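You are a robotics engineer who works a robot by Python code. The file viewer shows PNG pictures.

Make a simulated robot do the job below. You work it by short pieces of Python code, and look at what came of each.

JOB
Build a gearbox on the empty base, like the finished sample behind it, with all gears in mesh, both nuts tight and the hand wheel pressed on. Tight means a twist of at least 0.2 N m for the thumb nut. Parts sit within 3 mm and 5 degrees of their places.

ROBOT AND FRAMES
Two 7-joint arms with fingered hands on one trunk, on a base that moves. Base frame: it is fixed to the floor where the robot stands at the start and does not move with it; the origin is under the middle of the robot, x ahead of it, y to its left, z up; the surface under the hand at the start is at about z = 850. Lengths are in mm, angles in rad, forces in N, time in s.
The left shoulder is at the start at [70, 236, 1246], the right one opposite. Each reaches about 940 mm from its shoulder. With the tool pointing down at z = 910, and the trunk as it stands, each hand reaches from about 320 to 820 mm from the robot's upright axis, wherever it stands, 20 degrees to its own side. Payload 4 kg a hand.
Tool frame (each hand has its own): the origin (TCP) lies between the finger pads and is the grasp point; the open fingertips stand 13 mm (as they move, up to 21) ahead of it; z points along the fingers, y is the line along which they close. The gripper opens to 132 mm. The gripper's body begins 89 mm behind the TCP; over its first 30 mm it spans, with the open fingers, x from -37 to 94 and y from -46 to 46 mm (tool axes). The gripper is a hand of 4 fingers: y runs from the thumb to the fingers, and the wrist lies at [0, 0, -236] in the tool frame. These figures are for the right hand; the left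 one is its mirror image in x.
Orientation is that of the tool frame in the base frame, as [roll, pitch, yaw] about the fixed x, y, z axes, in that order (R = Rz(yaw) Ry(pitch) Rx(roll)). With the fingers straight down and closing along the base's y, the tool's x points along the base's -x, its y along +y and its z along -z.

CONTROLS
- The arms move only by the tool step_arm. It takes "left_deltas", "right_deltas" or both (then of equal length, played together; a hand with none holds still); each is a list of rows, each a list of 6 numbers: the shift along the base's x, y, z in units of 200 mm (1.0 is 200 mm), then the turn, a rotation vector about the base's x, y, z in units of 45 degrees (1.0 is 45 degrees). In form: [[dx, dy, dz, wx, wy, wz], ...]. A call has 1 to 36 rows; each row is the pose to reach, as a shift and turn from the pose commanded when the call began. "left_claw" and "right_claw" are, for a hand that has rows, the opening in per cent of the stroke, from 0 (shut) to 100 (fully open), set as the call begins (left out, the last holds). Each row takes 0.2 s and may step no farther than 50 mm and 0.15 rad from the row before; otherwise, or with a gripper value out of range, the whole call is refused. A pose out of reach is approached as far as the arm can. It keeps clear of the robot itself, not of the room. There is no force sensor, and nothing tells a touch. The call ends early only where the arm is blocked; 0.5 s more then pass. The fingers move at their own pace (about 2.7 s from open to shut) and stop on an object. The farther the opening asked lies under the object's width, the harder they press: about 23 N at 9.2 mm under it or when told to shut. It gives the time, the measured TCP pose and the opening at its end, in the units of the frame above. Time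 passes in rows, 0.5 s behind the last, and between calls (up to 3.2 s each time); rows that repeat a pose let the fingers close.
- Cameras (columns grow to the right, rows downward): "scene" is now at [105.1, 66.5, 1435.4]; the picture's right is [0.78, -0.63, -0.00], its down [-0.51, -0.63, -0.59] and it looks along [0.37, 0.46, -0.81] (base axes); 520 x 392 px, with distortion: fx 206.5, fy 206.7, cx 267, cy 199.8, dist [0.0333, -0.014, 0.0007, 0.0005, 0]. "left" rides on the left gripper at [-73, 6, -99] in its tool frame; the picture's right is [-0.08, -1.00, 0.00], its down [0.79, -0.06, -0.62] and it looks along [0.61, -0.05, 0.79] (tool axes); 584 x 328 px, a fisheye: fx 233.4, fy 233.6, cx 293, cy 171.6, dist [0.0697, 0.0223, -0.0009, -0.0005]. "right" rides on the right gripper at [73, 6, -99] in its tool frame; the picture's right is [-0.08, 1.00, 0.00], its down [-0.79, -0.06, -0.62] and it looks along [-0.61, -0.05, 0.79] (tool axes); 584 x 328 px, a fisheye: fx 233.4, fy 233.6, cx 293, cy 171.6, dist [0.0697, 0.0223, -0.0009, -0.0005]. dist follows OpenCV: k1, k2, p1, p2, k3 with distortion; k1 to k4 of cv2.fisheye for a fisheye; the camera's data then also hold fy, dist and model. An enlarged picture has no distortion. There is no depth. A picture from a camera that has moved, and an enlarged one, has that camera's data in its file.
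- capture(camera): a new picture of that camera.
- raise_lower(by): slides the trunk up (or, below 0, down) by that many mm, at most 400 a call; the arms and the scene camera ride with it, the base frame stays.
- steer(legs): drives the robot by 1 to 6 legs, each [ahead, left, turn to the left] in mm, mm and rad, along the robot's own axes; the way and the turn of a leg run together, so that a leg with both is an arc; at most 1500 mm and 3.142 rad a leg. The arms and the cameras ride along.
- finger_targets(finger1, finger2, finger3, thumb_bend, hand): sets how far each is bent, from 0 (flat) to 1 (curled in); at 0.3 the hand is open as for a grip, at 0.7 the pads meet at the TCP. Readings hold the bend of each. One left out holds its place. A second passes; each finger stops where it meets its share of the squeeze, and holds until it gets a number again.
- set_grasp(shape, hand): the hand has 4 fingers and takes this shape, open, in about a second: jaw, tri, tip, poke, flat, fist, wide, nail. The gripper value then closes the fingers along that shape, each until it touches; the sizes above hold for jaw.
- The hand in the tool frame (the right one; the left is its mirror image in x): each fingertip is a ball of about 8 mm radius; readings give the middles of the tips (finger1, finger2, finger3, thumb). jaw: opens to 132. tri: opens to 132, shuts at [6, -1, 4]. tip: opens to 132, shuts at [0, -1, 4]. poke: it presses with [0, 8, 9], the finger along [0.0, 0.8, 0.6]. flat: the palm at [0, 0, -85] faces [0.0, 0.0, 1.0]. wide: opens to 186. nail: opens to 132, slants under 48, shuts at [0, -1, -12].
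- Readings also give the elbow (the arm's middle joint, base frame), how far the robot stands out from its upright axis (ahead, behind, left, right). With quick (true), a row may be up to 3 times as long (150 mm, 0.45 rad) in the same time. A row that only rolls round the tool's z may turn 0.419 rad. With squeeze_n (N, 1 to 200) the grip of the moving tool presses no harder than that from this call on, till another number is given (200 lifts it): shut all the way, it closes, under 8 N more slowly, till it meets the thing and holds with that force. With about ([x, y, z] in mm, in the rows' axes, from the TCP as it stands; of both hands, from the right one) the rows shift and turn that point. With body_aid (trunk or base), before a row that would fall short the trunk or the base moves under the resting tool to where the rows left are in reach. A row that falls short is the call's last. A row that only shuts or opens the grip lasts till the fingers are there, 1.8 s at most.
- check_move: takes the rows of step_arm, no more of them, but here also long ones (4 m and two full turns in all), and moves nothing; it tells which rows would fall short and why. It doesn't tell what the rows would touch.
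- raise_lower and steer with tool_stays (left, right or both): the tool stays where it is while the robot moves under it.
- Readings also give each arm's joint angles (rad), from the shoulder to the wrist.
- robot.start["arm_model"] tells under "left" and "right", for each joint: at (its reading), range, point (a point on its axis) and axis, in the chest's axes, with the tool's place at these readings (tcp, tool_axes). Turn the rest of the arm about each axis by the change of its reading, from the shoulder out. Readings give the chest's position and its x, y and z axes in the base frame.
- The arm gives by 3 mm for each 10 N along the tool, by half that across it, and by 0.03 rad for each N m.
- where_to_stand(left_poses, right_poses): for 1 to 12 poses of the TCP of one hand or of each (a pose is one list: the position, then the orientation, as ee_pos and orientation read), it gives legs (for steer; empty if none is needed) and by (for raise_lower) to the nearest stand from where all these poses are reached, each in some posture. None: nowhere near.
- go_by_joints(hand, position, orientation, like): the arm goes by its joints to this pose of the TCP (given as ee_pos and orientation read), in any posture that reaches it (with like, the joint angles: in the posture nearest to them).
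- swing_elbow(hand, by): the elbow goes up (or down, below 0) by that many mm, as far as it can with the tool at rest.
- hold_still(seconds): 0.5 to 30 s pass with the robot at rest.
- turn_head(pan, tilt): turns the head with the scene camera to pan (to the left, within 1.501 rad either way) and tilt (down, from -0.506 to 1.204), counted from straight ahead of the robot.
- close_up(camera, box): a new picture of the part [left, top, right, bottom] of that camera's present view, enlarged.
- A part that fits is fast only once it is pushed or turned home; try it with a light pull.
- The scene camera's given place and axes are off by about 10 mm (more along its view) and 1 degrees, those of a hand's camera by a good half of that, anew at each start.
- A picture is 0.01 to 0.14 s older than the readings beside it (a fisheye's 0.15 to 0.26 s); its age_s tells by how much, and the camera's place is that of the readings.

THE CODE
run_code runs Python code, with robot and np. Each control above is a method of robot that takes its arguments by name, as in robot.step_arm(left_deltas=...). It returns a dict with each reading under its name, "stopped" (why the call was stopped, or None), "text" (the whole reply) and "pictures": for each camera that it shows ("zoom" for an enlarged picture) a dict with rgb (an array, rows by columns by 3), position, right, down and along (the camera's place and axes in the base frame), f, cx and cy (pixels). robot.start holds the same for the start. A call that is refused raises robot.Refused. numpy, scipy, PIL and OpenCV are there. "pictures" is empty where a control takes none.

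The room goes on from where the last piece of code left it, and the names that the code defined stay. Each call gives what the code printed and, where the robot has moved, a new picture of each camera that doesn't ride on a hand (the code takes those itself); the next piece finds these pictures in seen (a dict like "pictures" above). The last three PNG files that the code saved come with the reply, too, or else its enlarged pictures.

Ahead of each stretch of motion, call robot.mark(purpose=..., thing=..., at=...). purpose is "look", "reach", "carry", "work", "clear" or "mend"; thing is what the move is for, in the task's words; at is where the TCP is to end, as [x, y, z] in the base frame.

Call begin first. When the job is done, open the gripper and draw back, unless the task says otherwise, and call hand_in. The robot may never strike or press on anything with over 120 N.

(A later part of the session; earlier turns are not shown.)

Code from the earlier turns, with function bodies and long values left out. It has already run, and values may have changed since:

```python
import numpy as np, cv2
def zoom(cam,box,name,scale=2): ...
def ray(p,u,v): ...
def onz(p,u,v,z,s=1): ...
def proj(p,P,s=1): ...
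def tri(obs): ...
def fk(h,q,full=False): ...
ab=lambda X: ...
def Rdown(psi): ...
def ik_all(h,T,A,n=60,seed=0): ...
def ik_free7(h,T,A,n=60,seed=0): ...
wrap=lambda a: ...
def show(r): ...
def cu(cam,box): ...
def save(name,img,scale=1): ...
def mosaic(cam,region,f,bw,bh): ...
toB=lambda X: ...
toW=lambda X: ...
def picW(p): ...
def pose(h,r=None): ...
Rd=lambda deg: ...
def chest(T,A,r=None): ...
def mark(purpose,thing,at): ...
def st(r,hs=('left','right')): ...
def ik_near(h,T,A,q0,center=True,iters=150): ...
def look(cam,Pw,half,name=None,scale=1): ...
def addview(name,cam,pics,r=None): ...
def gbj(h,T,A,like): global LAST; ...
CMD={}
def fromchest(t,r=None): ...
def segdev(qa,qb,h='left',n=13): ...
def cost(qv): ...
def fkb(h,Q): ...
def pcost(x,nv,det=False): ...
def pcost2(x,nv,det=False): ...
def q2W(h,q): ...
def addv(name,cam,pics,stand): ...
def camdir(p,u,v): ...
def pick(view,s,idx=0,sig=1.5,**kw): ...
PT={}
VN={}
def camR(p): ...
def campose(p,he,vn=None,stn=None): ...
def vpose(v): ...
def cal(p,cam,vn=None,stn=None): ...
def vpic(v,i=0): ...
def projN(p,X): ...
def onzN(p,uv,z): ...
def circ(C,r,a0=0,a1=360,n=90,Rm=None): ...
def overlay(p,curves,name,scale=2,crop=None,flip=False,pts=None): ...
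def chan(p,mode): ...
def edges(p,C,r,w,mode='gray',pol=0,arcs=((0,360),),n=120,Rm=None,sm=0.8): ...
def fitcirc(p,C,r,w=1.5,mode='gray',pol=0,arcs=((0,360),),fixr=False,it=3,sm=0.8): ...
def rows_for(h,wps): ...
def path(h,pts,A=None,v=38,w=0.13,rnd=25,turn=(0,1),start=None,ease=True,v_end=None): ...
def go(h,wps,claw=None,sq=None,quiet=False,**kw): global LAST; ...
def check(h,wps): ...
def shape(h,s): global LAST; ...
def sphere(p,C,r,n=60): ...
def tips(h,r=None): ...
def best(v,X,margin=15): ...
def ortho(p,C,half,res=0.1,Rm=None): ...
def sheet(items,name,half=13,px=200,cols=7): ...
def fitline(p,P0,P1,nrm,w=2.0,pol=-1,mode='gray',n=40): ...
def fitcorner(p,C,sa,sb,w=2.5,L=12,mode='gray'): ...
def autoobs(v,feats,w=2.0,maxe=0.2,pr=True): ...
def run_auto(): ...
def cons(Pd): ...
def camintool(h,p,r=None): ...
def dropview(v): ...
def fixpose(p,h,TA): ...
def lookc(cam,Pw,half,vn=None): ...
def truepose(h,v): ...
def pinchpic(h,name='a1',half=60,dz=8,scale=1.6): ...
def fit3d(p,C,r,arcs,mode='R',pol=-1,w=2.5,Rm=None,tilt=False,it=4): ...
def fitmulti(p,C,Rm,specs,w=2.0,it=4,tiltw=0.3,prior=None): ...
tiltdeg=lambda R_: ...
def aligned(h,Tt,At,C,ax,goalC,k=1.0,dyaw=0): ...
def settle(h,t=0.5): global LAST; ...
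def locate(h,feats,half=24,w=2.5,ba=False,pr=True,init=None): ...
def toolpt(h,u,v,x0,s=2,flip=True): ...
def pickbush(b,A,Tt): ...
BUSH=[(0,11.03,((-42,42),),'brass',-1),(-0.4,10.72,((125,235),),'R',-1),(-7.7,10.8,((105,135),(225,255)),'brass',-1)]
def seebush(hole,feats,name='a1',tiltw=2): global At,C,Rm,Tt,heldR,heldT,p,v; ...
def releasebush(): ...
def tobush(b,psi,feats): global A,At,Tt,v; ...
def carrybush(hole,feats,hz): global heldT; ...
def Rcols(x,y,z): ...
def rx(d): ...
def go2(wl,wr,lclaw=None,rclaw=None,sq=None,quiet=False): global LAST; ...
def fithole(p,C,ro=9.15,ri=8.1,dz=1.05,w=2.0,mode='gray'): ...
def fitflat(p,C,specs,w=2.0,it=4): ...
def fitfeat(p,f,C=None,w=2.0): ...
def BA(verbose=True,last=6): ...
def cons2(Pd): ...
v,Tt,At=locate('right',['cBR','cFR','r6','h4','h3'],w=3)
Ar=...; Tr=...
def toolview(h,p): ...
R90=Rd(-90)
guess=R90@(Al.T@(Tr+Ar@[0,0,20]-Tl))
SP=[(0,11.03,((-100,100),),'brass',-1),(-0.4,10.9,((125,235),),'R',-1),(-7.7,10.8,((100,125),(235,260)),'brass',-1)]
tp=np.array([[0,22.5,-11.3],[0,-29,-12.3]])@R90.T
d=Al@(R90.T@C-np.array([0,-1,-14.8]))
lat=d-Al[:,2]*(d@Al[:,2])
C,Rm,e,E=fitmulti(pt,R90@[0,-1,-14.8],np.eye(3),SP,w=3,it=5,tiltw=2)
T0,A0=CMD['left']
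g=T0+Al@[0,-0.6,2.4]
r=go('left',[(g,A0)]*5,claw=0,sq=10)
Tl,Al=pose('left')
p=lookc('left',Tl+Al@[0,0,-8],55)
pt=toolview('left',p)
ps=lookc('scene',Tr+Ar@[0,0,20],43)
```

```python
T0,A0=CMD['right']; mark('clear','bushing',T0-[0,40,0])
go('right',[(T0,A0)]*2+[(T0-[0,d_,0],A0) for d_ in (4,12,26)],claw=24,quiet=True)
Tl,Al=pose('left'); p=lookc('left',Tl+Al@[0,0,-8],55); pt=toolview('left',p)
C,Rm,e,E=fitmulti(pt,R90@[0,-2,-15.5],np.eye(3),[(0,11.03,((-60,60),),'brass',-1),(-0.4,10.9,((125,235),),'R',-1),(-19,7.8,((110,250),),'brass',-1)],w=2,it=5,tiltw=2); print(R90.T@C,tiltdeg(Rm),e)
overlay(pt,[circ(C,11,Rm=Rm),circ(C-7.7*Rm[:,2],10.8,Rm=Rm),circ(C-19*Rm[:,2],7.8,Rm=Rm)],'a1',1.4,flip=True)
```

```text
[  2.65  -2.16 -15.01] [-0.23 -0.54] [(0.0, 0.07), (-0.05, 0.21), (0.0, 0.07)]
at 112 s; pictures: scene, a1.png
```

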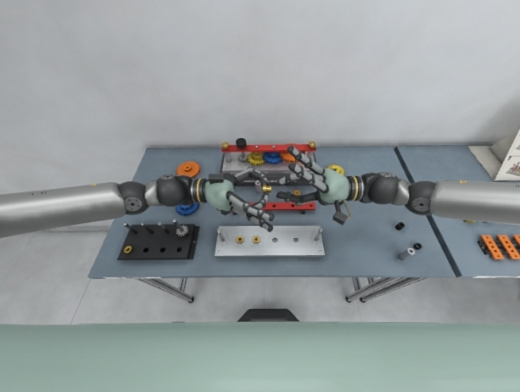

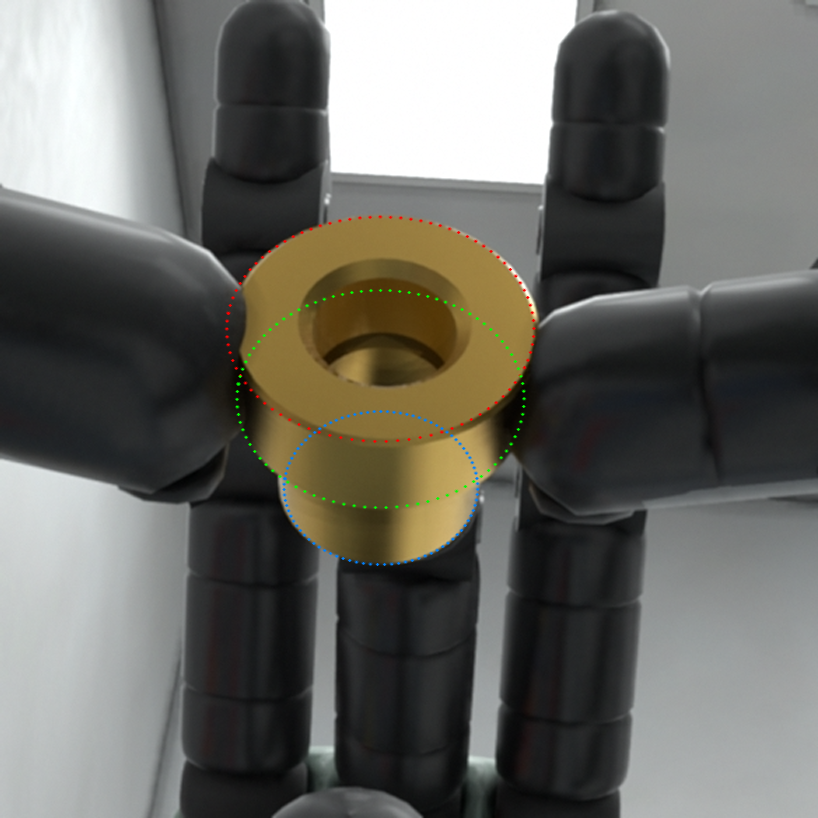

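```python
heldT=np.array([2.3,-2.2,-15.0]); A=Rd(-90); g=PT['h4']+[0,0,19+7]-A@heldT-[0.5,0.5,1.3]; mark('carry','bushing',g)
T0=CMD['right'][0]
wr=path('right',[T0+[0,-130,0],[400,-150,1060],[400,-185,980]],Rd(-90),v=42,rnd=60,turn=(0.08,0.92))
T0=CMD['left'][0]
wl=[CMD['left']]*4+path('left',[[430,240,1030],[g[0],g[1],965],g],A,v=24,rnd=40,turn=(0,0.66),w=0.11); print(len(wl),len(wr))
n=max(len(wl),len(wr))
t=robot.check_move(left_deltas=rows_for('left',wl+[wl[-1]]*(n-len(wl))),right_deltas=rows_for('right',wr+[wr[-1]]*(n-len(wr))))['text']; print(t)
if 'short' not in t:
    go2(wl,wr); settle('left'); seebush('h4',['cFR','cBR','h3','r6','B2'])
```

```text
24 20
right hand would fall short: row 16, 17, 18 (row 16: joint 3, 5 at its end (1 is at the shoulder); short by 16.0 mm and 0.087 rad; another posture of the arm reaches the last pose; with body_aid the robot looks for a place from which the rows are in reach)
left fingertips at the last pose, as now bent (base frame): [[198.0, 346.0, 881.0], [274.0, 356.0, 891.0], [221.0, 306.0, 879.0], [306.0, 371.0, 893.0]]
right fingertips at the last pose, as now bent (base frame): [[355.0, -63.0, 994.0], [416.0, -10.0, 977.0], [335.0, -22.0, 994.0], [461.0, 11.0, 978.0]]
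at 112 s; pictures: scene
```

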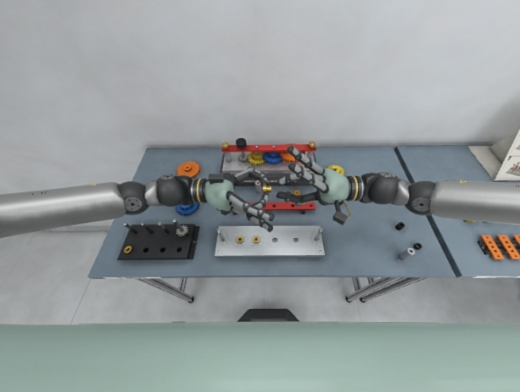

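```python
T0=CMD['right'][0]
wr=path('right',[T0+[0,-130,-10],[420,-60,1010],[405,-160,965]],Rd(-90),v=40,rnd=60,turn=(0.08,0.85))
n=max(len(wl),len(wr))
t=robot.check_move(left_deltas=rows_for('left',wl+[wl[-1]]*(n-len(wl))),right_deltas=rows_for('right',wr+[wr[-1]]*(n-len(wr))))['text']; print(t)
if 'short' not in t:
    go2(wl,wr); settle('left'); seebush('h4',['cFR','cBR','h3','r6','B2'])
```

```text
every row is in reach
left fingertips at the last pose, as now bent (base frame): [[198.0, 346.0, 881.0], [274.0, 356.0, 891.0], [221.0, 306.0, 879.0], [306.0, 371.0, 893.0]]
right fingertips at the last pose, as now bent (base frame): [[349.0, -39.0, 979.0], [410.0, 15.0, 962.0], [329.0, 3.0, 979.0], [455.0, 36.0, 963.0]]
t=117.6 left T=[413.16 210.73 879.7 ] rxyz=[ -0.09   0.11 -90.13] gap=16.6 q=[1.606, -0.129, -2.04, 1.658, -1.094, -0.003, 0.206]
t=117.6 right T=[ 403.13 -158.56  969.5 ] rxyz=[ -0.09   0.06 -89.73] gap=31.7 q=[2.129, 1.466, -2.311, 2.051, -1.382, -0.037, -1.016]
    meas-cmd [0.38 2.23 0.3 ] [-1.87  1.44  4.5 ]
t=118.1 left T=[413.22 210.38 879.8 ] rxyz=[ -0.09   0.11 -90.13] gap=16.6 q=[1.606, -0.131, -2.04, 1.658, -1.094, -0.003, 0.206]
    meas-cmd [0.43 1.88 0.4 ]
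L30v cFR:0.0,0.1/0.04 cBR:-0.0,-0.1/0.03 h3:0.0,-0.1/0.03 r6:0.2,-0.1/0.26! B2:none
L30v VN [ 0.97 -0.6   0.32] [-0.    0.14 -0.01] true [413.92 209.77 880.11] [ -0.23   0.11 -90.15] true-cmd [1.14 1.27 0.71]
top [416.39 207.41 895.55] tilt [ 0.89 -0.71] [(-0.01, 0.07), (-0.02, 0.05), (0.04, 0.11)] in tool [  2.33  -2.42 -15.46]
foot by its edge - hole [0.67 0.42 6.86] 0.01
foot-hole [0.62 0.94 6.86] top-hole [ 0.91  0.71 25.85]
at 118 s; pictures: scene, a1.png
```

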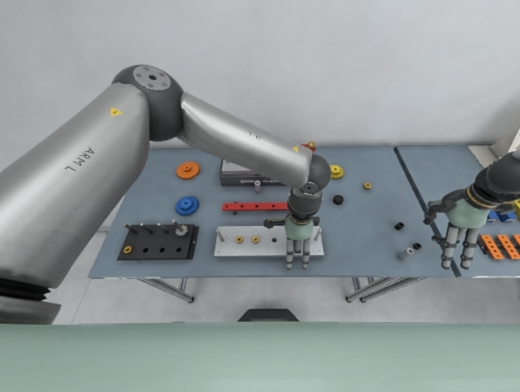

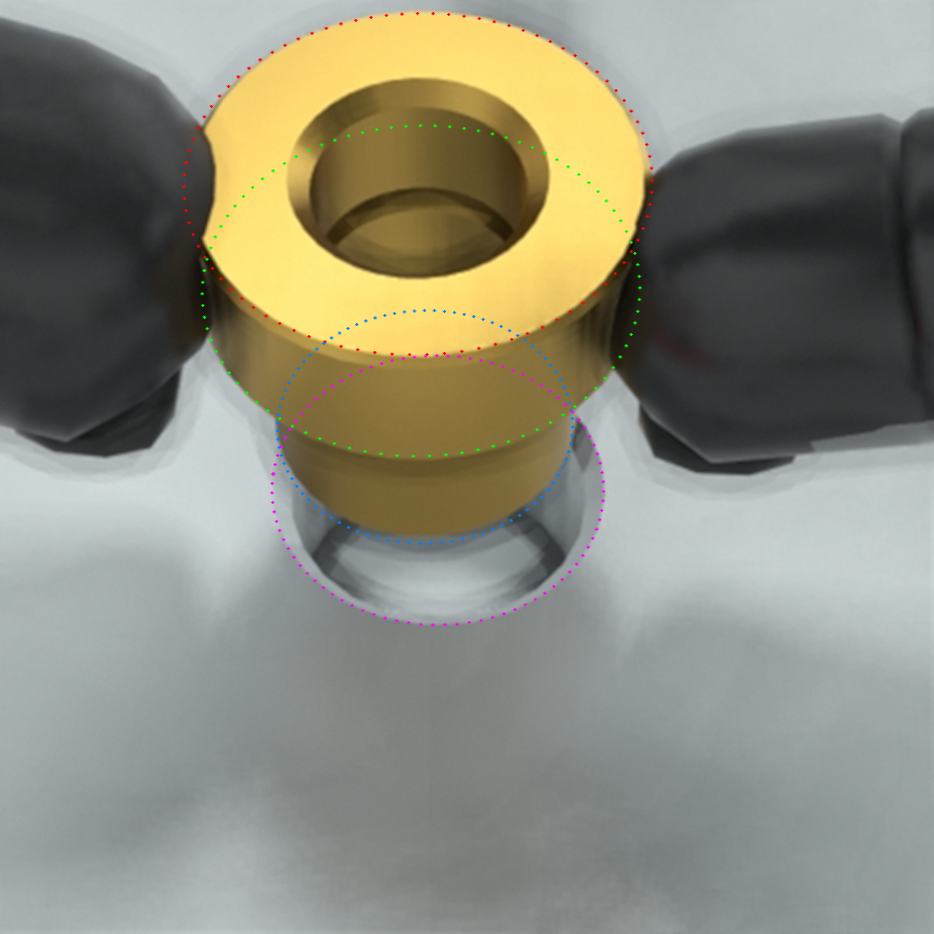

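```python
g0=CMD['left'][0]+[-0.75,-0.65,0]; mark('work','bushing',g0-[0,0,11.5])
go('left',[(g0-[0,0,z],A) for z in (2,4.5,7,9.5,11.5)])
heldT=At.T@(C-Tt); seebush('h4',['cFR','cBR','h3'])
```

```text
t=119.3 left T=[414.32 209.43 868.1 ] rxyz=[ -0.15   0.11 -90.13] gap=16.6 q=[1.583, -0.14, -2.058, 1.634, -1.08, -0.017, 0.194]
    meas-cmd [2.29 1.58 0.2 ] [ 0.11  0.15 -0.13]
L31v cFR:-0.1,0.0/0.04 cBR:0.0,0.0/0.04 h3:0.2,-0.4/0.15
L31v VN [-1.46 -0.36  1.72] [-0.07 -0.04  0.22] true [413.24 208.96 869.93] [ -0.1    0.04 -89.92] true-cmd [1.21 1.11 2.03]
top [415.81 206.56 885.38] tilt [ 3.24 -2.41] [(0.0, 0.08), (0.04, 0.18), (-0.05, 0.13)] in tool [  2.39  -2.53 -15.45]
foot-hole [-0.75  0.66 -3.27] top-hole [ 0.32 -0.14 15.68]
at 119 s; pictures: scene, a1.png
```

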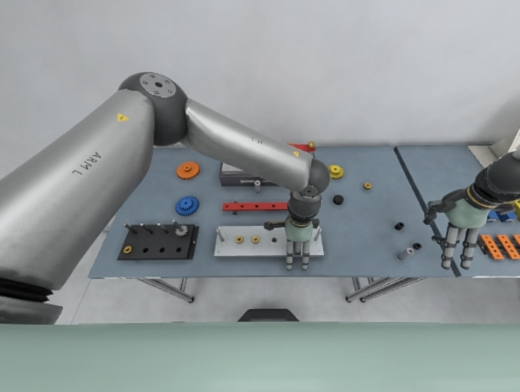

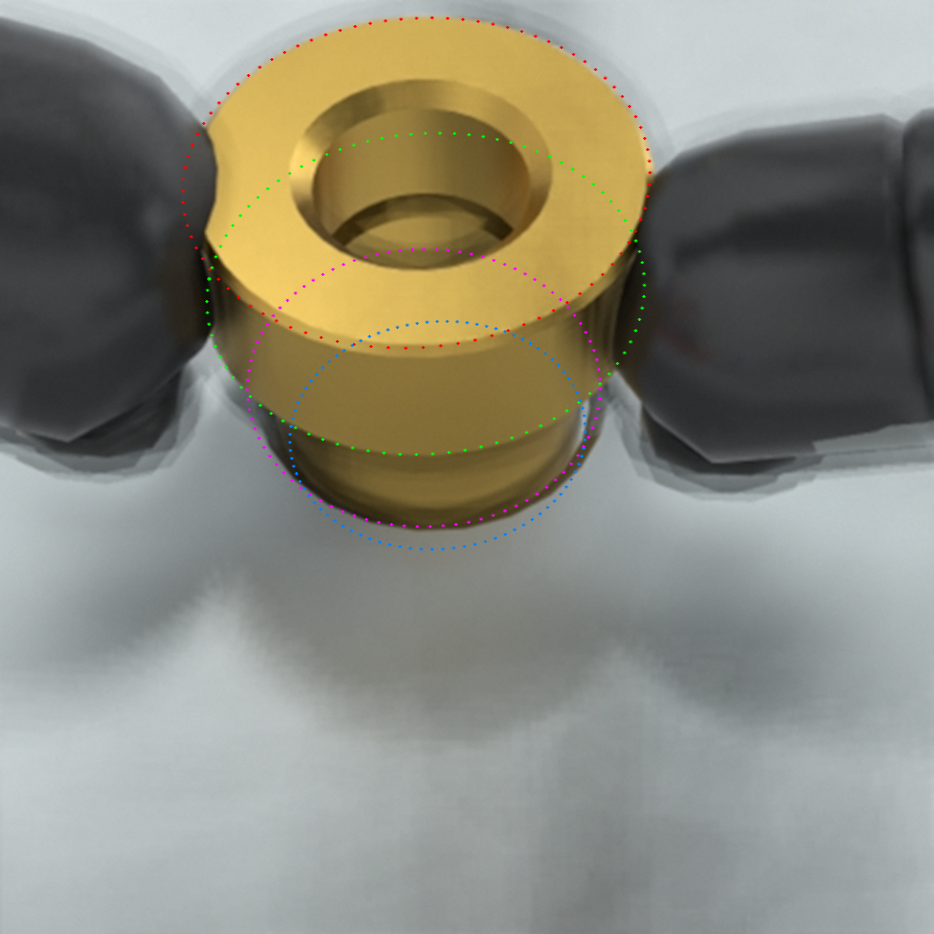

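```python
dropview(v)
T0=CMD['left'][0]; mark('clear','bushing',T0+[0,0,2])
go('left',[(T0,A),(T0+[0,0,.5],A),(T0+[0,0,1.5],A)],claw=26); settle('left')
heldT=np.array([2.3,-2.3,-6]); seebush('h4',['cFR','cBR','h3'])
```

```text
t=121.4 left T=[413.48 207.84 868.2 ] rxyz=[ -0.09   0.11 -90.13] gap=34.6 q=[1.585, -0.141, -2.054, 1.634, -1.084, -0.014, 0.195]
    meas-cmd [ 1.45 -0.01 -1.2 ] [ 0.11  0.09 -0.13]
t=121.9 left T=[413.39 207.88 868.2 ] rxyz=[ -0.09   0.11 -90.13] gap=34.6 q=[1.585, -0.141, -2.054, 1.634, -1.084, -0.014, 0.195]
    meas-cmd [ 1.35  0.03 -1.2 ]
L32v cFR:-0.1,0.0/0.04 cBR:0.0,0.0/0.04 h3:0.2,-0.4/0.17
L32v VN [-0.57  0.1   1.25] [-0.07 -0.01  0.27] true [413.21 207.88 869.54] [ -0.08   0.05 -89.86] true-cmd [1.18 0.03 0.14]
top [415.13 206.45 877.75] tilt [ 0.17 -2.98] [(0.01, 0.07), (-0.02, 0.06), (0.02, 0.02)] in tool [ 1.44 -1.9  -8.22]
foot-hole [ -0.41   0.74 -10.92] top-hole [-0.36 -0.25  8.06]
at 122 s; pictures: scene, a1.png
```

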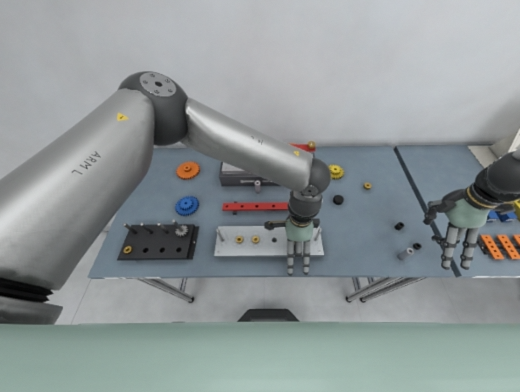

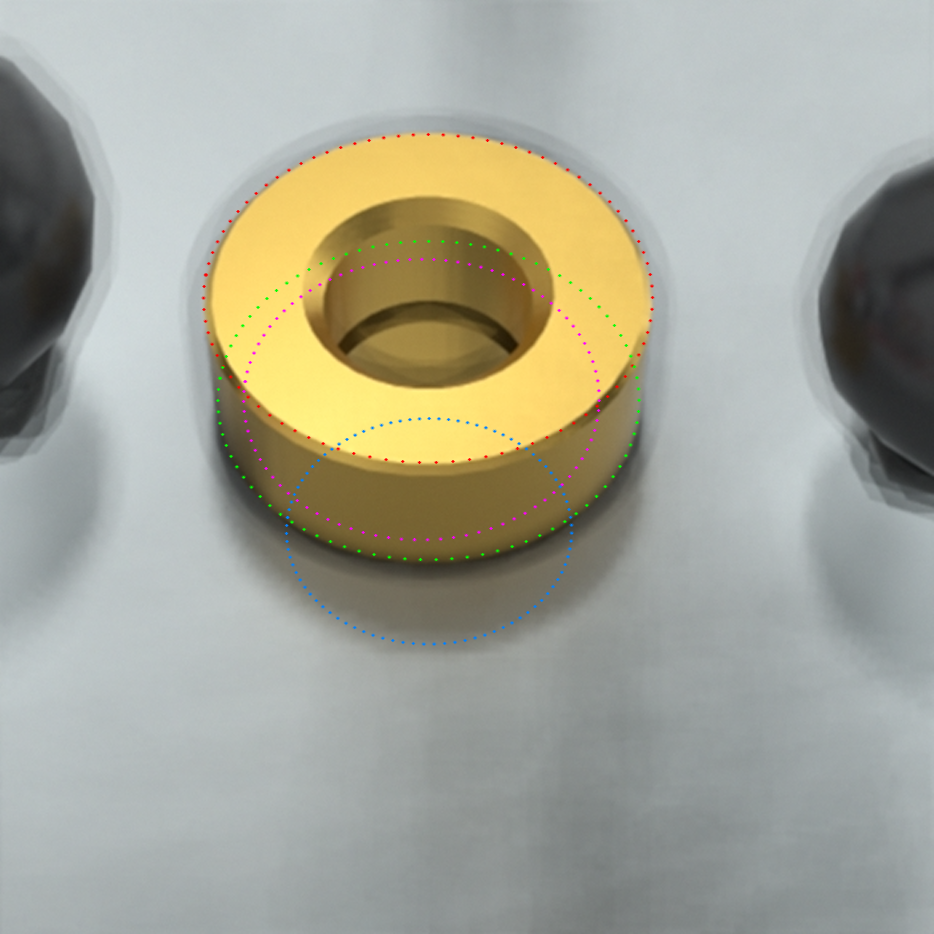

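```python
dropview(v)
tobush('b1',-45,['b1','blue','orange','cFL'])
```

```text
t=127.3 left T=[383.27 731.58 887.7 ] rxyz=[ -0.32  -0.06 -45.1 ] gap=34.6 q=[1.777, 1.429, -2.229, 2.059, -1.148, -0.18, -0.204]
    meas-cmd [ 0.57  1.05 -0.3 ]
L33v b1:-0.2,-0.0/0.04 blue:0.3,0.1/0.21! orange:-0.0,-0.0/0.20! cFL:0.3,-0.2/0.46!
L33v VN [-1.49 -0.86 -0.4 ] [-0.    0.01 -0.01] true [381.76 730.71 887.29] [ -0.33  -0.05 -45.1 ] true-cmd [-0.94  0.18 -0.71]
at 127 s; pictures: scene, a0.png
```

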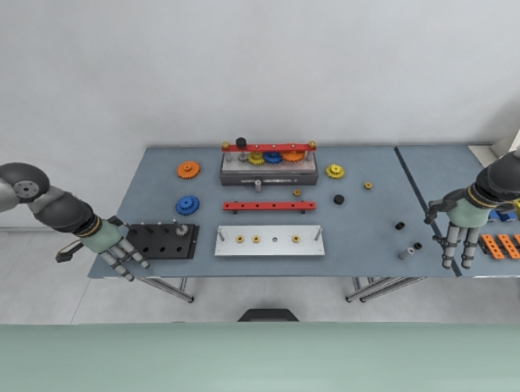

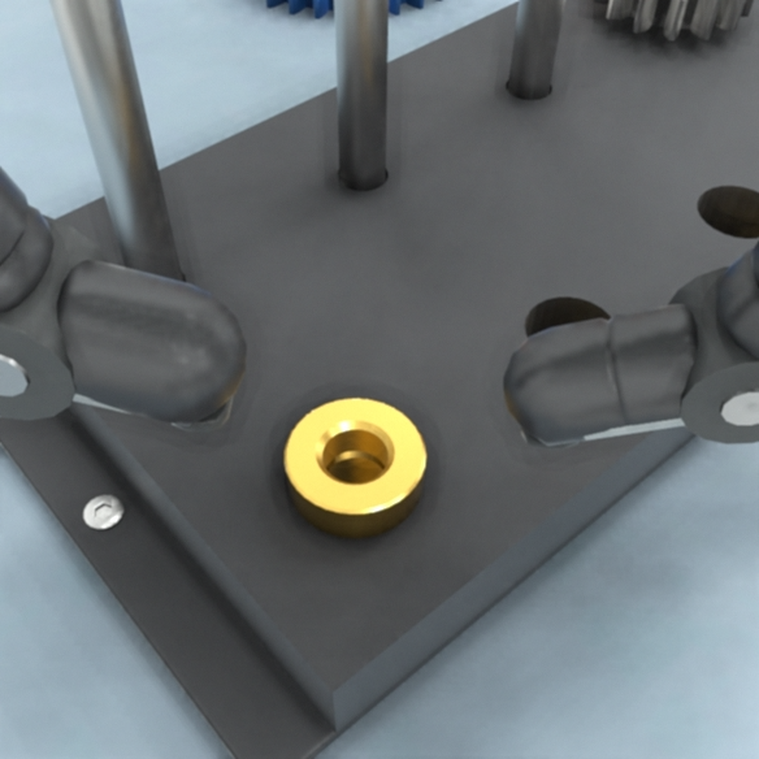

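```python
dropview(v)
Tl,Al=pose('left'); p=lookc('left',PT['b1'],36); pt=toolview('left',p)
guess=R90@(At.T@(PT['b1']-Tt)); print(R90.T@guess)
C,Rm,e,E=fitmulti(pt,guess,np.eye(3),[(0,11.03,((-42,42),),'brass',-1),(0,10.95,((42,100),(260,318)),'brass',-1)]+BUSH[1:],w=2,tiltw=50); c=R90.T@C; print(c,tiltdeg(Rm),e)
c=(c+R90.T@guess)/2
g=CMD['left'][0]+Al@(c-np.array([1.0,-2.0,-7.3])); mark('reach','bushing',g)
go('left',path('left',[g],A,v=9))
r=go('left',[(g,A)]*4,claw=0,sq=5)
mark('carry','bushing',g+[0,0,9]); r=go('left',[(g+[0,0,z],A) for z in (3,6,9)]); settle('left')
p=pinchpic('left',half=45,dz=2,scale=1.6)
```

```text
[ 1.35 -3.44 10.16]
[ 1.9  -3.54 10.92] [-0.04 -0.03] [(0.01, 0.03), (0.02, 0.06), (0.0, 0.04), (-0.02, 0.05)]
t=128.6 left T=[384.57 731.31 871.7 ] rxyz=[ -0.32  -0.06 -45.1 ] gap=34.6 q=[1.613, 1.412, -2.108, 2.018, -1.112, -0.199, -0.23]
    meas-cmd [0.44 0.25 1.55] [-0.27  0.19 -0.1 ]
t=130.9 left T=[384.41 732.15 871.3 ] rxyz=[ -0.21  -0.06 -45.1 ] gap=15.3 q=[1.614, 1.414, -2.11, 2.019, -1.114, -0.201, -0.229]
    meas-cmd [0.28 1.1  1.15] [-0.19  0.11 -0.1 ]
t=131.8 left T=[384.8  731.31 879.  ] rxyz=[ -0.32  -0.06 -45.1 ] gap=14.0 q=[1.627, 1.421, -2.098, 2.032, -1.138, -0.194, -0.222]
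    meas-cmd [ 0.66  0.26 -0.15] [-0.27  0.19 -0.1 ]
t=132.3 left T=[384.89 731.27 879.1 ] rxyz=[ -0.32  -0.06 -45.1 ] gap=13.9 q=[1.627, 1.421, -2.096, 2.032, -1.138, -0.194, -0.222]
    meas-cmd [ 0.75  0.22 -0.05]
at 132 s; pictures: scene, a1.png
```

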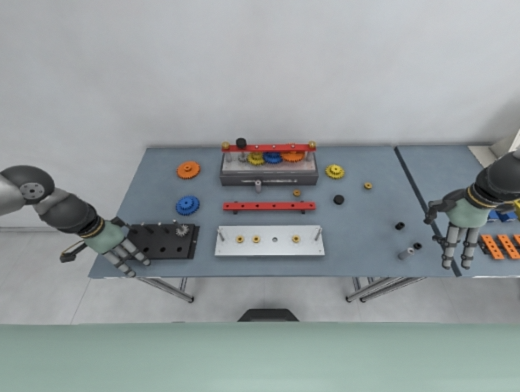

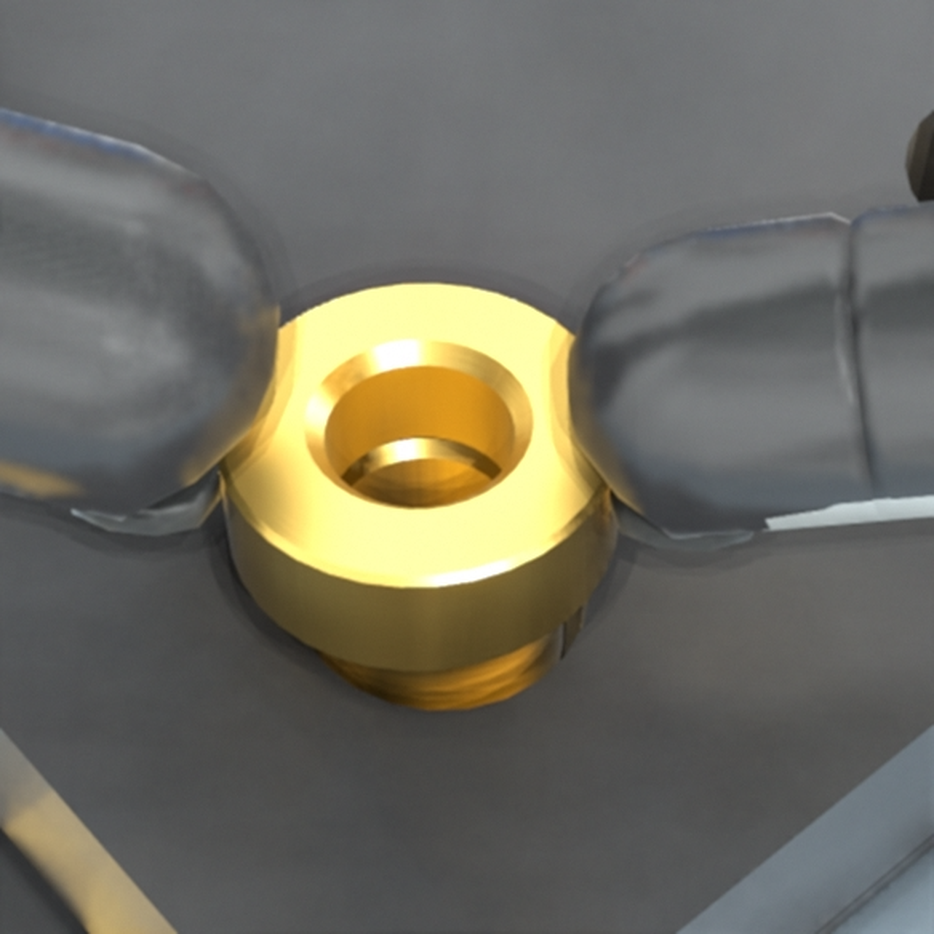

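```python
A=Rd(-90); heldT=np.array([1.8,-2.2,-4.0]); g=PT['h3']+[0,0,19+7]-A@heldT-[0.8,1.0,1.0]; mark('carry','bushing',g)
T0,A0=CMD['left']
w=[(T0+[0,0,z],A0) for z in (4,9,15)]
w+=path('left',[[T0[0],T0[1]-10,972],[g[0],g[1]+15,972],g],A,v=28,rnd=45,turn=(0.25,0.8),start=w[-1]); print(len(w))
go('left',w,quiet=True); settle('left'); seebush('h3',['B4','cFR','cBR','B2'])
```

```text
26
t=139.0 left T=[412.67 275.24 891.3 ] rxyz=[ -0.03   0.06 -89.85] gap=13.7 q=[1.592, 0.072, -2.0, 1.84, -1.15, -0.093, 0.178]
    meas-cmd [0.21 0.21 0.6 ]
L34v B4:0.1,-0.2/0.11 cFR:0.1,0.1/0.05 cBR:-0.1,-0.0/0.06 B2:-0.1,0.2/0.06
L34v VN [ 0.95 -0.15 -1.99] [-0.43  0.1  -0.02] true [413.41 274.31 889.9 ] [ -0.14  -0.37 -89.86] true-cmd [ 0.95 -0.71 -0.8 ]
top [416.13 272.86 894.18] tilt [ 2.39 -4.09] [(0.01, 0.07), (-0.01, 0.07), (0.02, 0.01)] in tool [ 1.49 -2.7  -4.28]
foot by its edge - hole [ 0.08 -0.83  5.54] 0.05
foot-hole [-0.13 -0.01  5.54] top-hole [ 0.66 -1.37 24.48]
at 139 s; pictures: scene, a1.png
```

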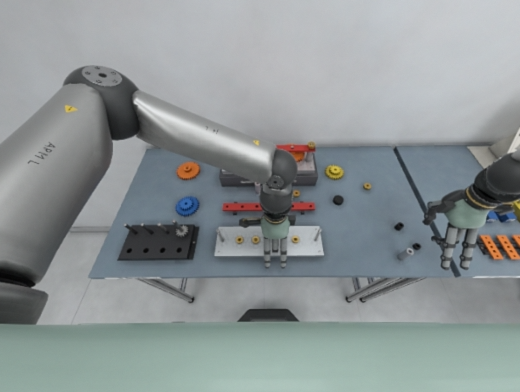

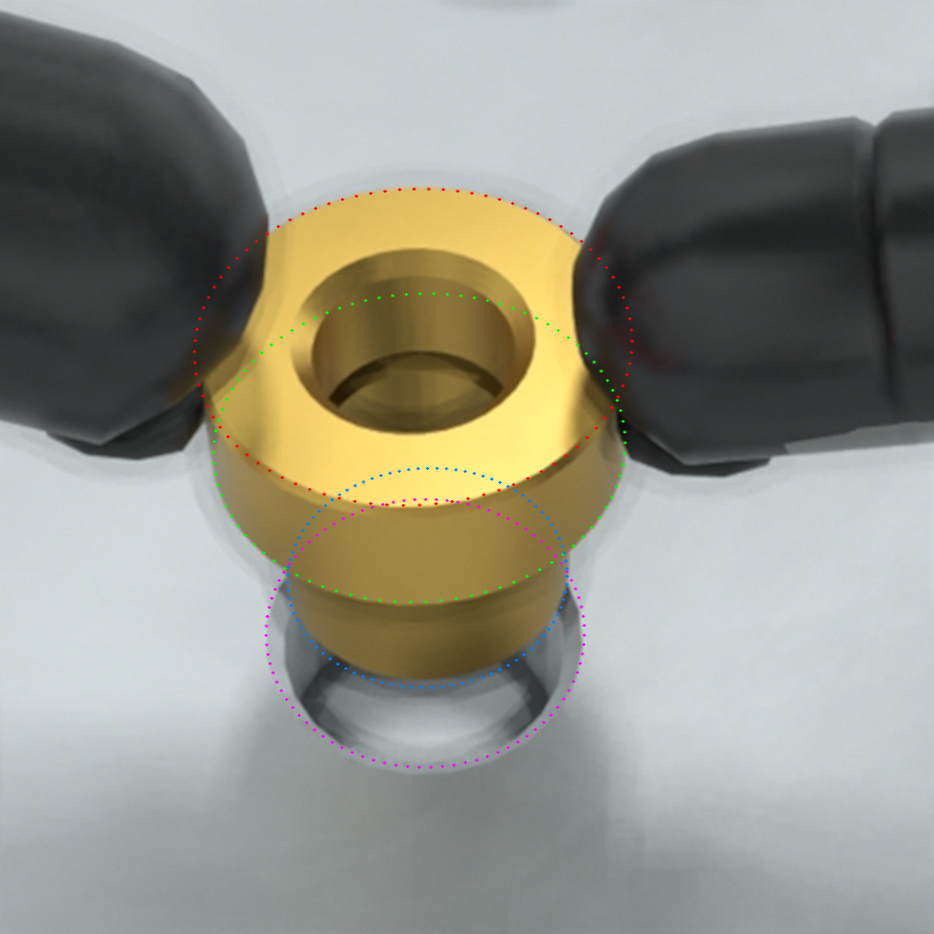

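```python
dropview(v)
g0=CMD['left'][0]+[-0.3,1.2,0]; mark('work','bushing',g0-[0,0,19.5])
go('left',[(g0-[0,0,z],A) for z in (2,4.5,7,10,13,16,18,19.5)]); 
heldT=At.T@(C-Tt); seebush('h3',['B4','cFR','cBR']); dropview(v)
```

```text
t=141.0 left T=[412.38 275.81 873.2 ] rxyz=[  0.03   0.   -89.85] gap=14.0 q=[1.557, 0.068, -2.025, 1.812, -1.127, -0.122, 0.154]
    meas-cmd [ 0.22 -0.42  2.  ] [ 0.   -0.03  0.15]
L35v B4:-0.0,-0.1/0.12 cFR:-0.0,0.0/0.06 cBR:0.0,0.0/0.05
L35v VN [ 1.04  0.83 -1.03] [-0.3   0.07 -0.01] true [413.28 276.1  872.58] [ -0.04  -0.3  -89.85] true-cmd [ 1.12 -0.13  1.38]
top [415.75 274.6  877.04] tilt [ 0.49 -2.66] [(-0.0, 0.07), (-0.0, 0.13), (0.01, 0.02)] in tool [ 1.52 -2.46 -4.45]
foot-hole [  0.12   1.26 -11.64] top-hole [0.29 0.37 7.34]
at 141 s; pictures: scene, a1.png
```

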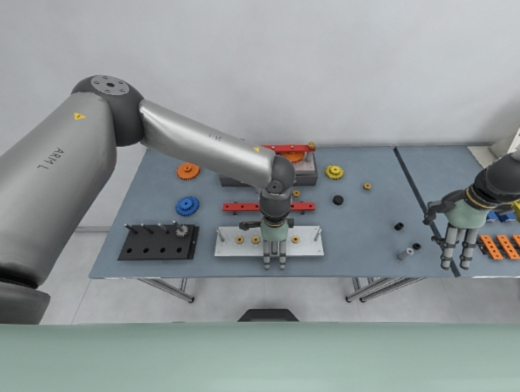

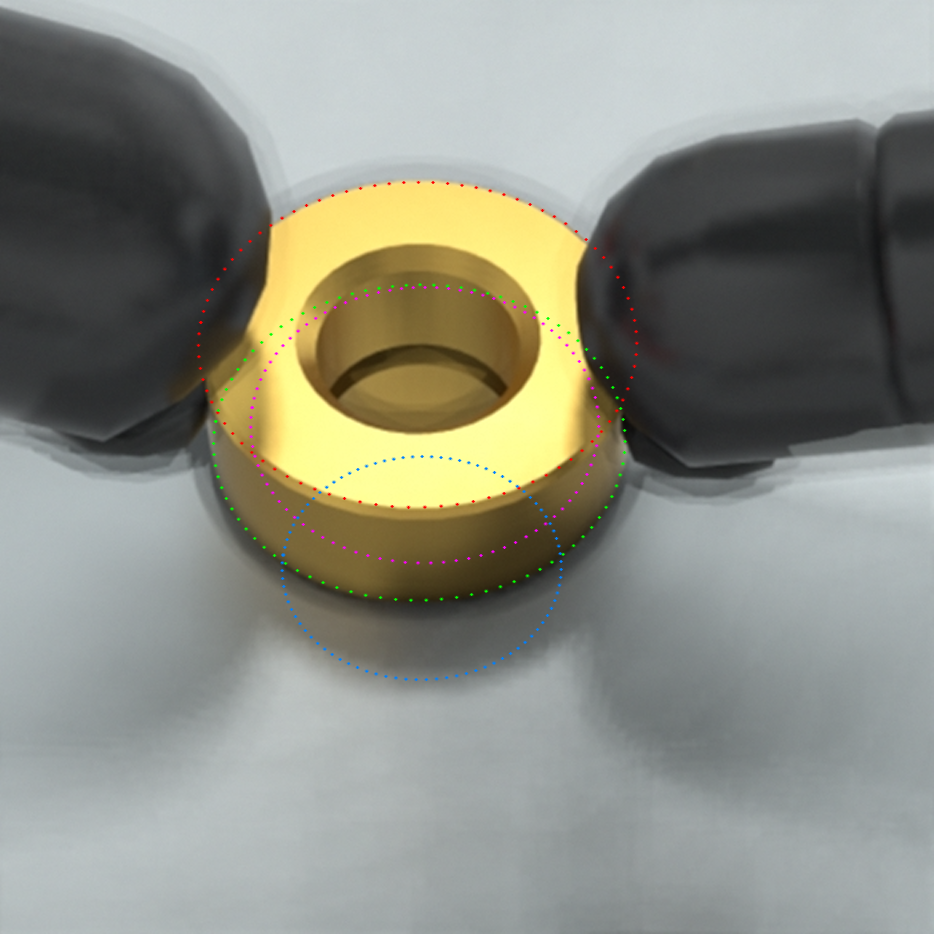

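```python
releasebush()
T0=CMD['left'][0]; A=Rd(-90); s4=PT['s4']; print(s4)
g=np.array([s4[0]-1.5,s4[1],s4[2]+60]); mark('reach','input shaft',g-[0,0,68])
go('left',path('left',[[T0[0],T0[1],1000],[g[0]-5,g[1]-60,1020]],v=42,rnd=45,v_end=25),quiet=True)
shape('left','tip')
go('left',path('left',[[g[0],g[1],1015],g-[0,0,42]],v=14,rnd=25),claw=20,quiet=True); settle('left')
p0=robot.capture(camera='left')['pictures']['left']; save('a0',p0['rgb'][::-1,::-1],2)
v,Tt,At=locate('left',['cFL','cBL','B1','B2','B3','blue'])
p=lookc('left',s4-[0,0,30],70,VN[v]); save('a1',p['rgb'][::-1,::-1],1.8)
```

```text
[446.08 575.95 951.31]
[[-23.0, 103.2, -12.3], [-0.6, 73.4, 4.5], [22.7, 102.3, -12.0], [0.0, -72.9, 4.9]] [0.01, 0.31, 0.01, 0.32] 131.2
t=148.6 left T=[444.98 576.17 970.  ] rxyz=[ -0.09   0.   -89.85] gap=26.1 q=[1.915, 0.956, -2.161, 2.161, -1.208, -0.003, -0.421]
    meas-cmd [0.4  0.22 0.69]
L36v cFL:-0.5,0.6/0.61! cBL:-0.0,0.1/0.03 B1:0.2,-0.1/0.05 B2:-0.0,-0.1/0.08 B3:-0.0,0.1/0.15 blue:-0.0,0.0/0.01
L36v VN [-0.41  0.51 -0.36] [ 0.01 -0.19  0.13] true [445.09 576.72 969.65] [  0.1    0.01 -89.71] true-cmd [0.51 0.77 0.34]
at 149 s; pictures: scene, a0.png, a1.png
```

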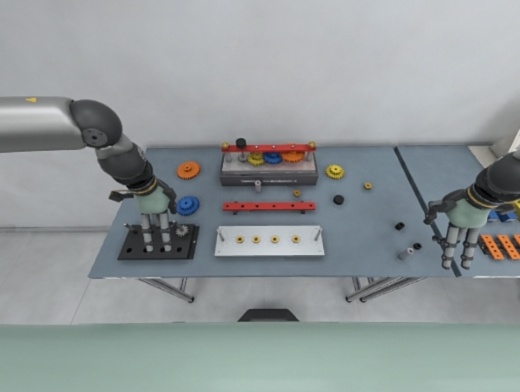

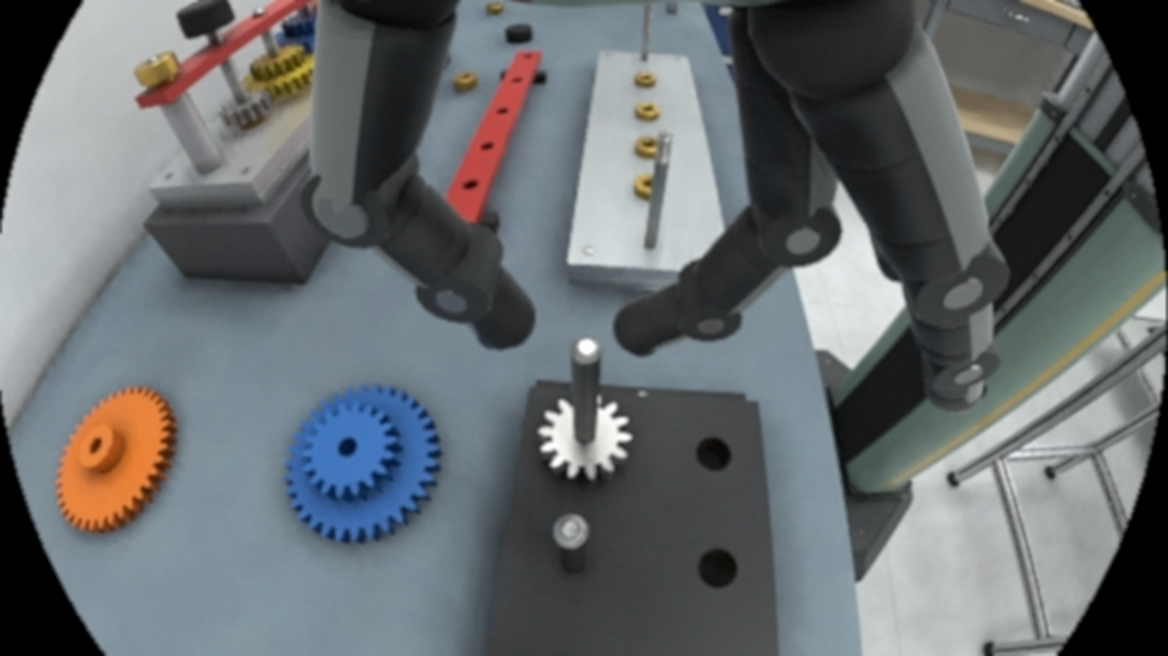

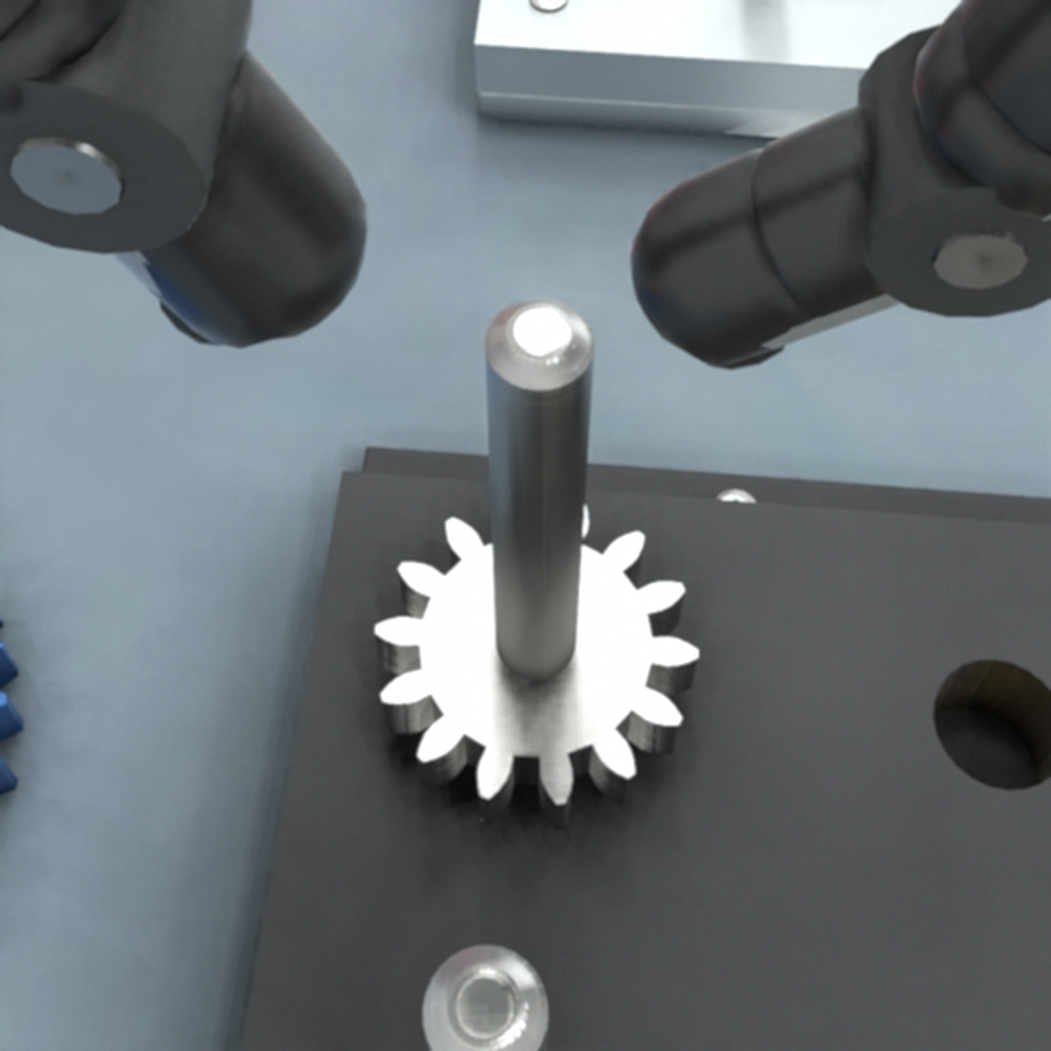

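```python
def unflip(p,u,v,s): H,W=p['rgb'].shape[:2]; return int(W*s)-1-u,int(H*s)-1-v
top=onz(p,*unflip(p,541,330,1.8),s4[2],1.8); print(top,s4)
print('pinion top centre',[onz(p,*unflip(p,536,647,1.8),z,1.8) for z in (879,881,883)])
for uv in [(367,230),(632,265)]:
    o,d=ray(p,*((np.array(unflip(p,*uv,1.8))+.5)/1.8-.5)); o=At.T@(o-Tt); d=At.T@d; print('tip front',o+d*(0-o[0])/d[0])
```

```text
[444.81 574.93 951.31] [446.08 575.95 951.31]
pinion top centre [array([445.06, 574.8 , 879.  ]), array([444.99, 575.64, 881.  ]), array([444.93, 576.47, 883.  ])]
tip front [  0.   -14.09   2.54]
tip front [0.   7.95 4.97]
at 149 s; pictures: none, as the robot has not moved
```

```python
def pickshaft(top,Tt,At,thing,lift=34):
    g=np.array(top)-At@np.array([0.3,-2.3,-7])+(CMD['left'][0]-Tt); A=CMD['left'][1]; mark('reach',thing,g)
    go('left',path('left',[g+[0,0,14],g],v=10,rnd=6),quiet=True)
    r=go('left',[(g,A)]*3,claw=0,sq=12)
    mark('carry',thing,g+[0,0,lift])
    r=go('left',[(g+[0,0,z],A) for z in (3,8,15,23,lift-3,lift)]); return g
top=np.array([445.0,575.2,951.3]); pickshaft(top,Tt,At,'input shaft'); settle('left')
v,Tt,At=locate('left',['cBL','B1','B2','B3','blue'])
p=lookc('left',Tt-[0,0,40],70,VN[v]); save('a1',p['rgb'][::-1,::-1],1.8)
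pr_=lookc('right',Tt-[0,0,45],22); save('a2',pr_['rgb'][::-1,::-1],1.5)
```

```text
t=152.1 left T=[442.9  575.48 945.3 ] rxyz=[ -0.09   0.   -89.85] gap=7.1 q=[1.88, 0.939, -2.208, 2.147, -1.15, -0.051, -0.426]
    meas-cmd [0.7  0.76 1.34] [-0.    0.09  0.15]
t=153.8 left T=[443.1  574.73 979.4 ] rxyz=[ -0.09   0.   -89.85] gap=7.1 q=[1.951, 0.955, -2.164, 2.185, -1.22, 0.019, -0.398]
    meas-cmd [0.9  0.01 1.44] [-0.    0.09  0.15]
t=154.3 left T=[443.06 574.64 979.4 ] rxyz=[ -0.09   0.   -89.85] gap=7.1 q=[1.951, 0.955, -2.164, 2.185, -1.218, 0.019, -0.398]
    meas-cmd [ 0.86 -0.08  1.44]
L37v cBL:0.0,0.0/0.03 B1:0.2,-0.1/0.04 B2:-0.0,-0.1/0.07 B3:-0.0,0.1/0.13 blue:-0.0,0.0/0.01
L37v VN [-1.25 -0.55  0.32] [ 0.02 -0.15  0.13] true [442.26 574.13 979.7 ] [  0.06   0.02 -89.71] true-cmd [ 0.06 -0.59  1.74]
at 154 s; pictures: scene, a1.png, a2.png
```

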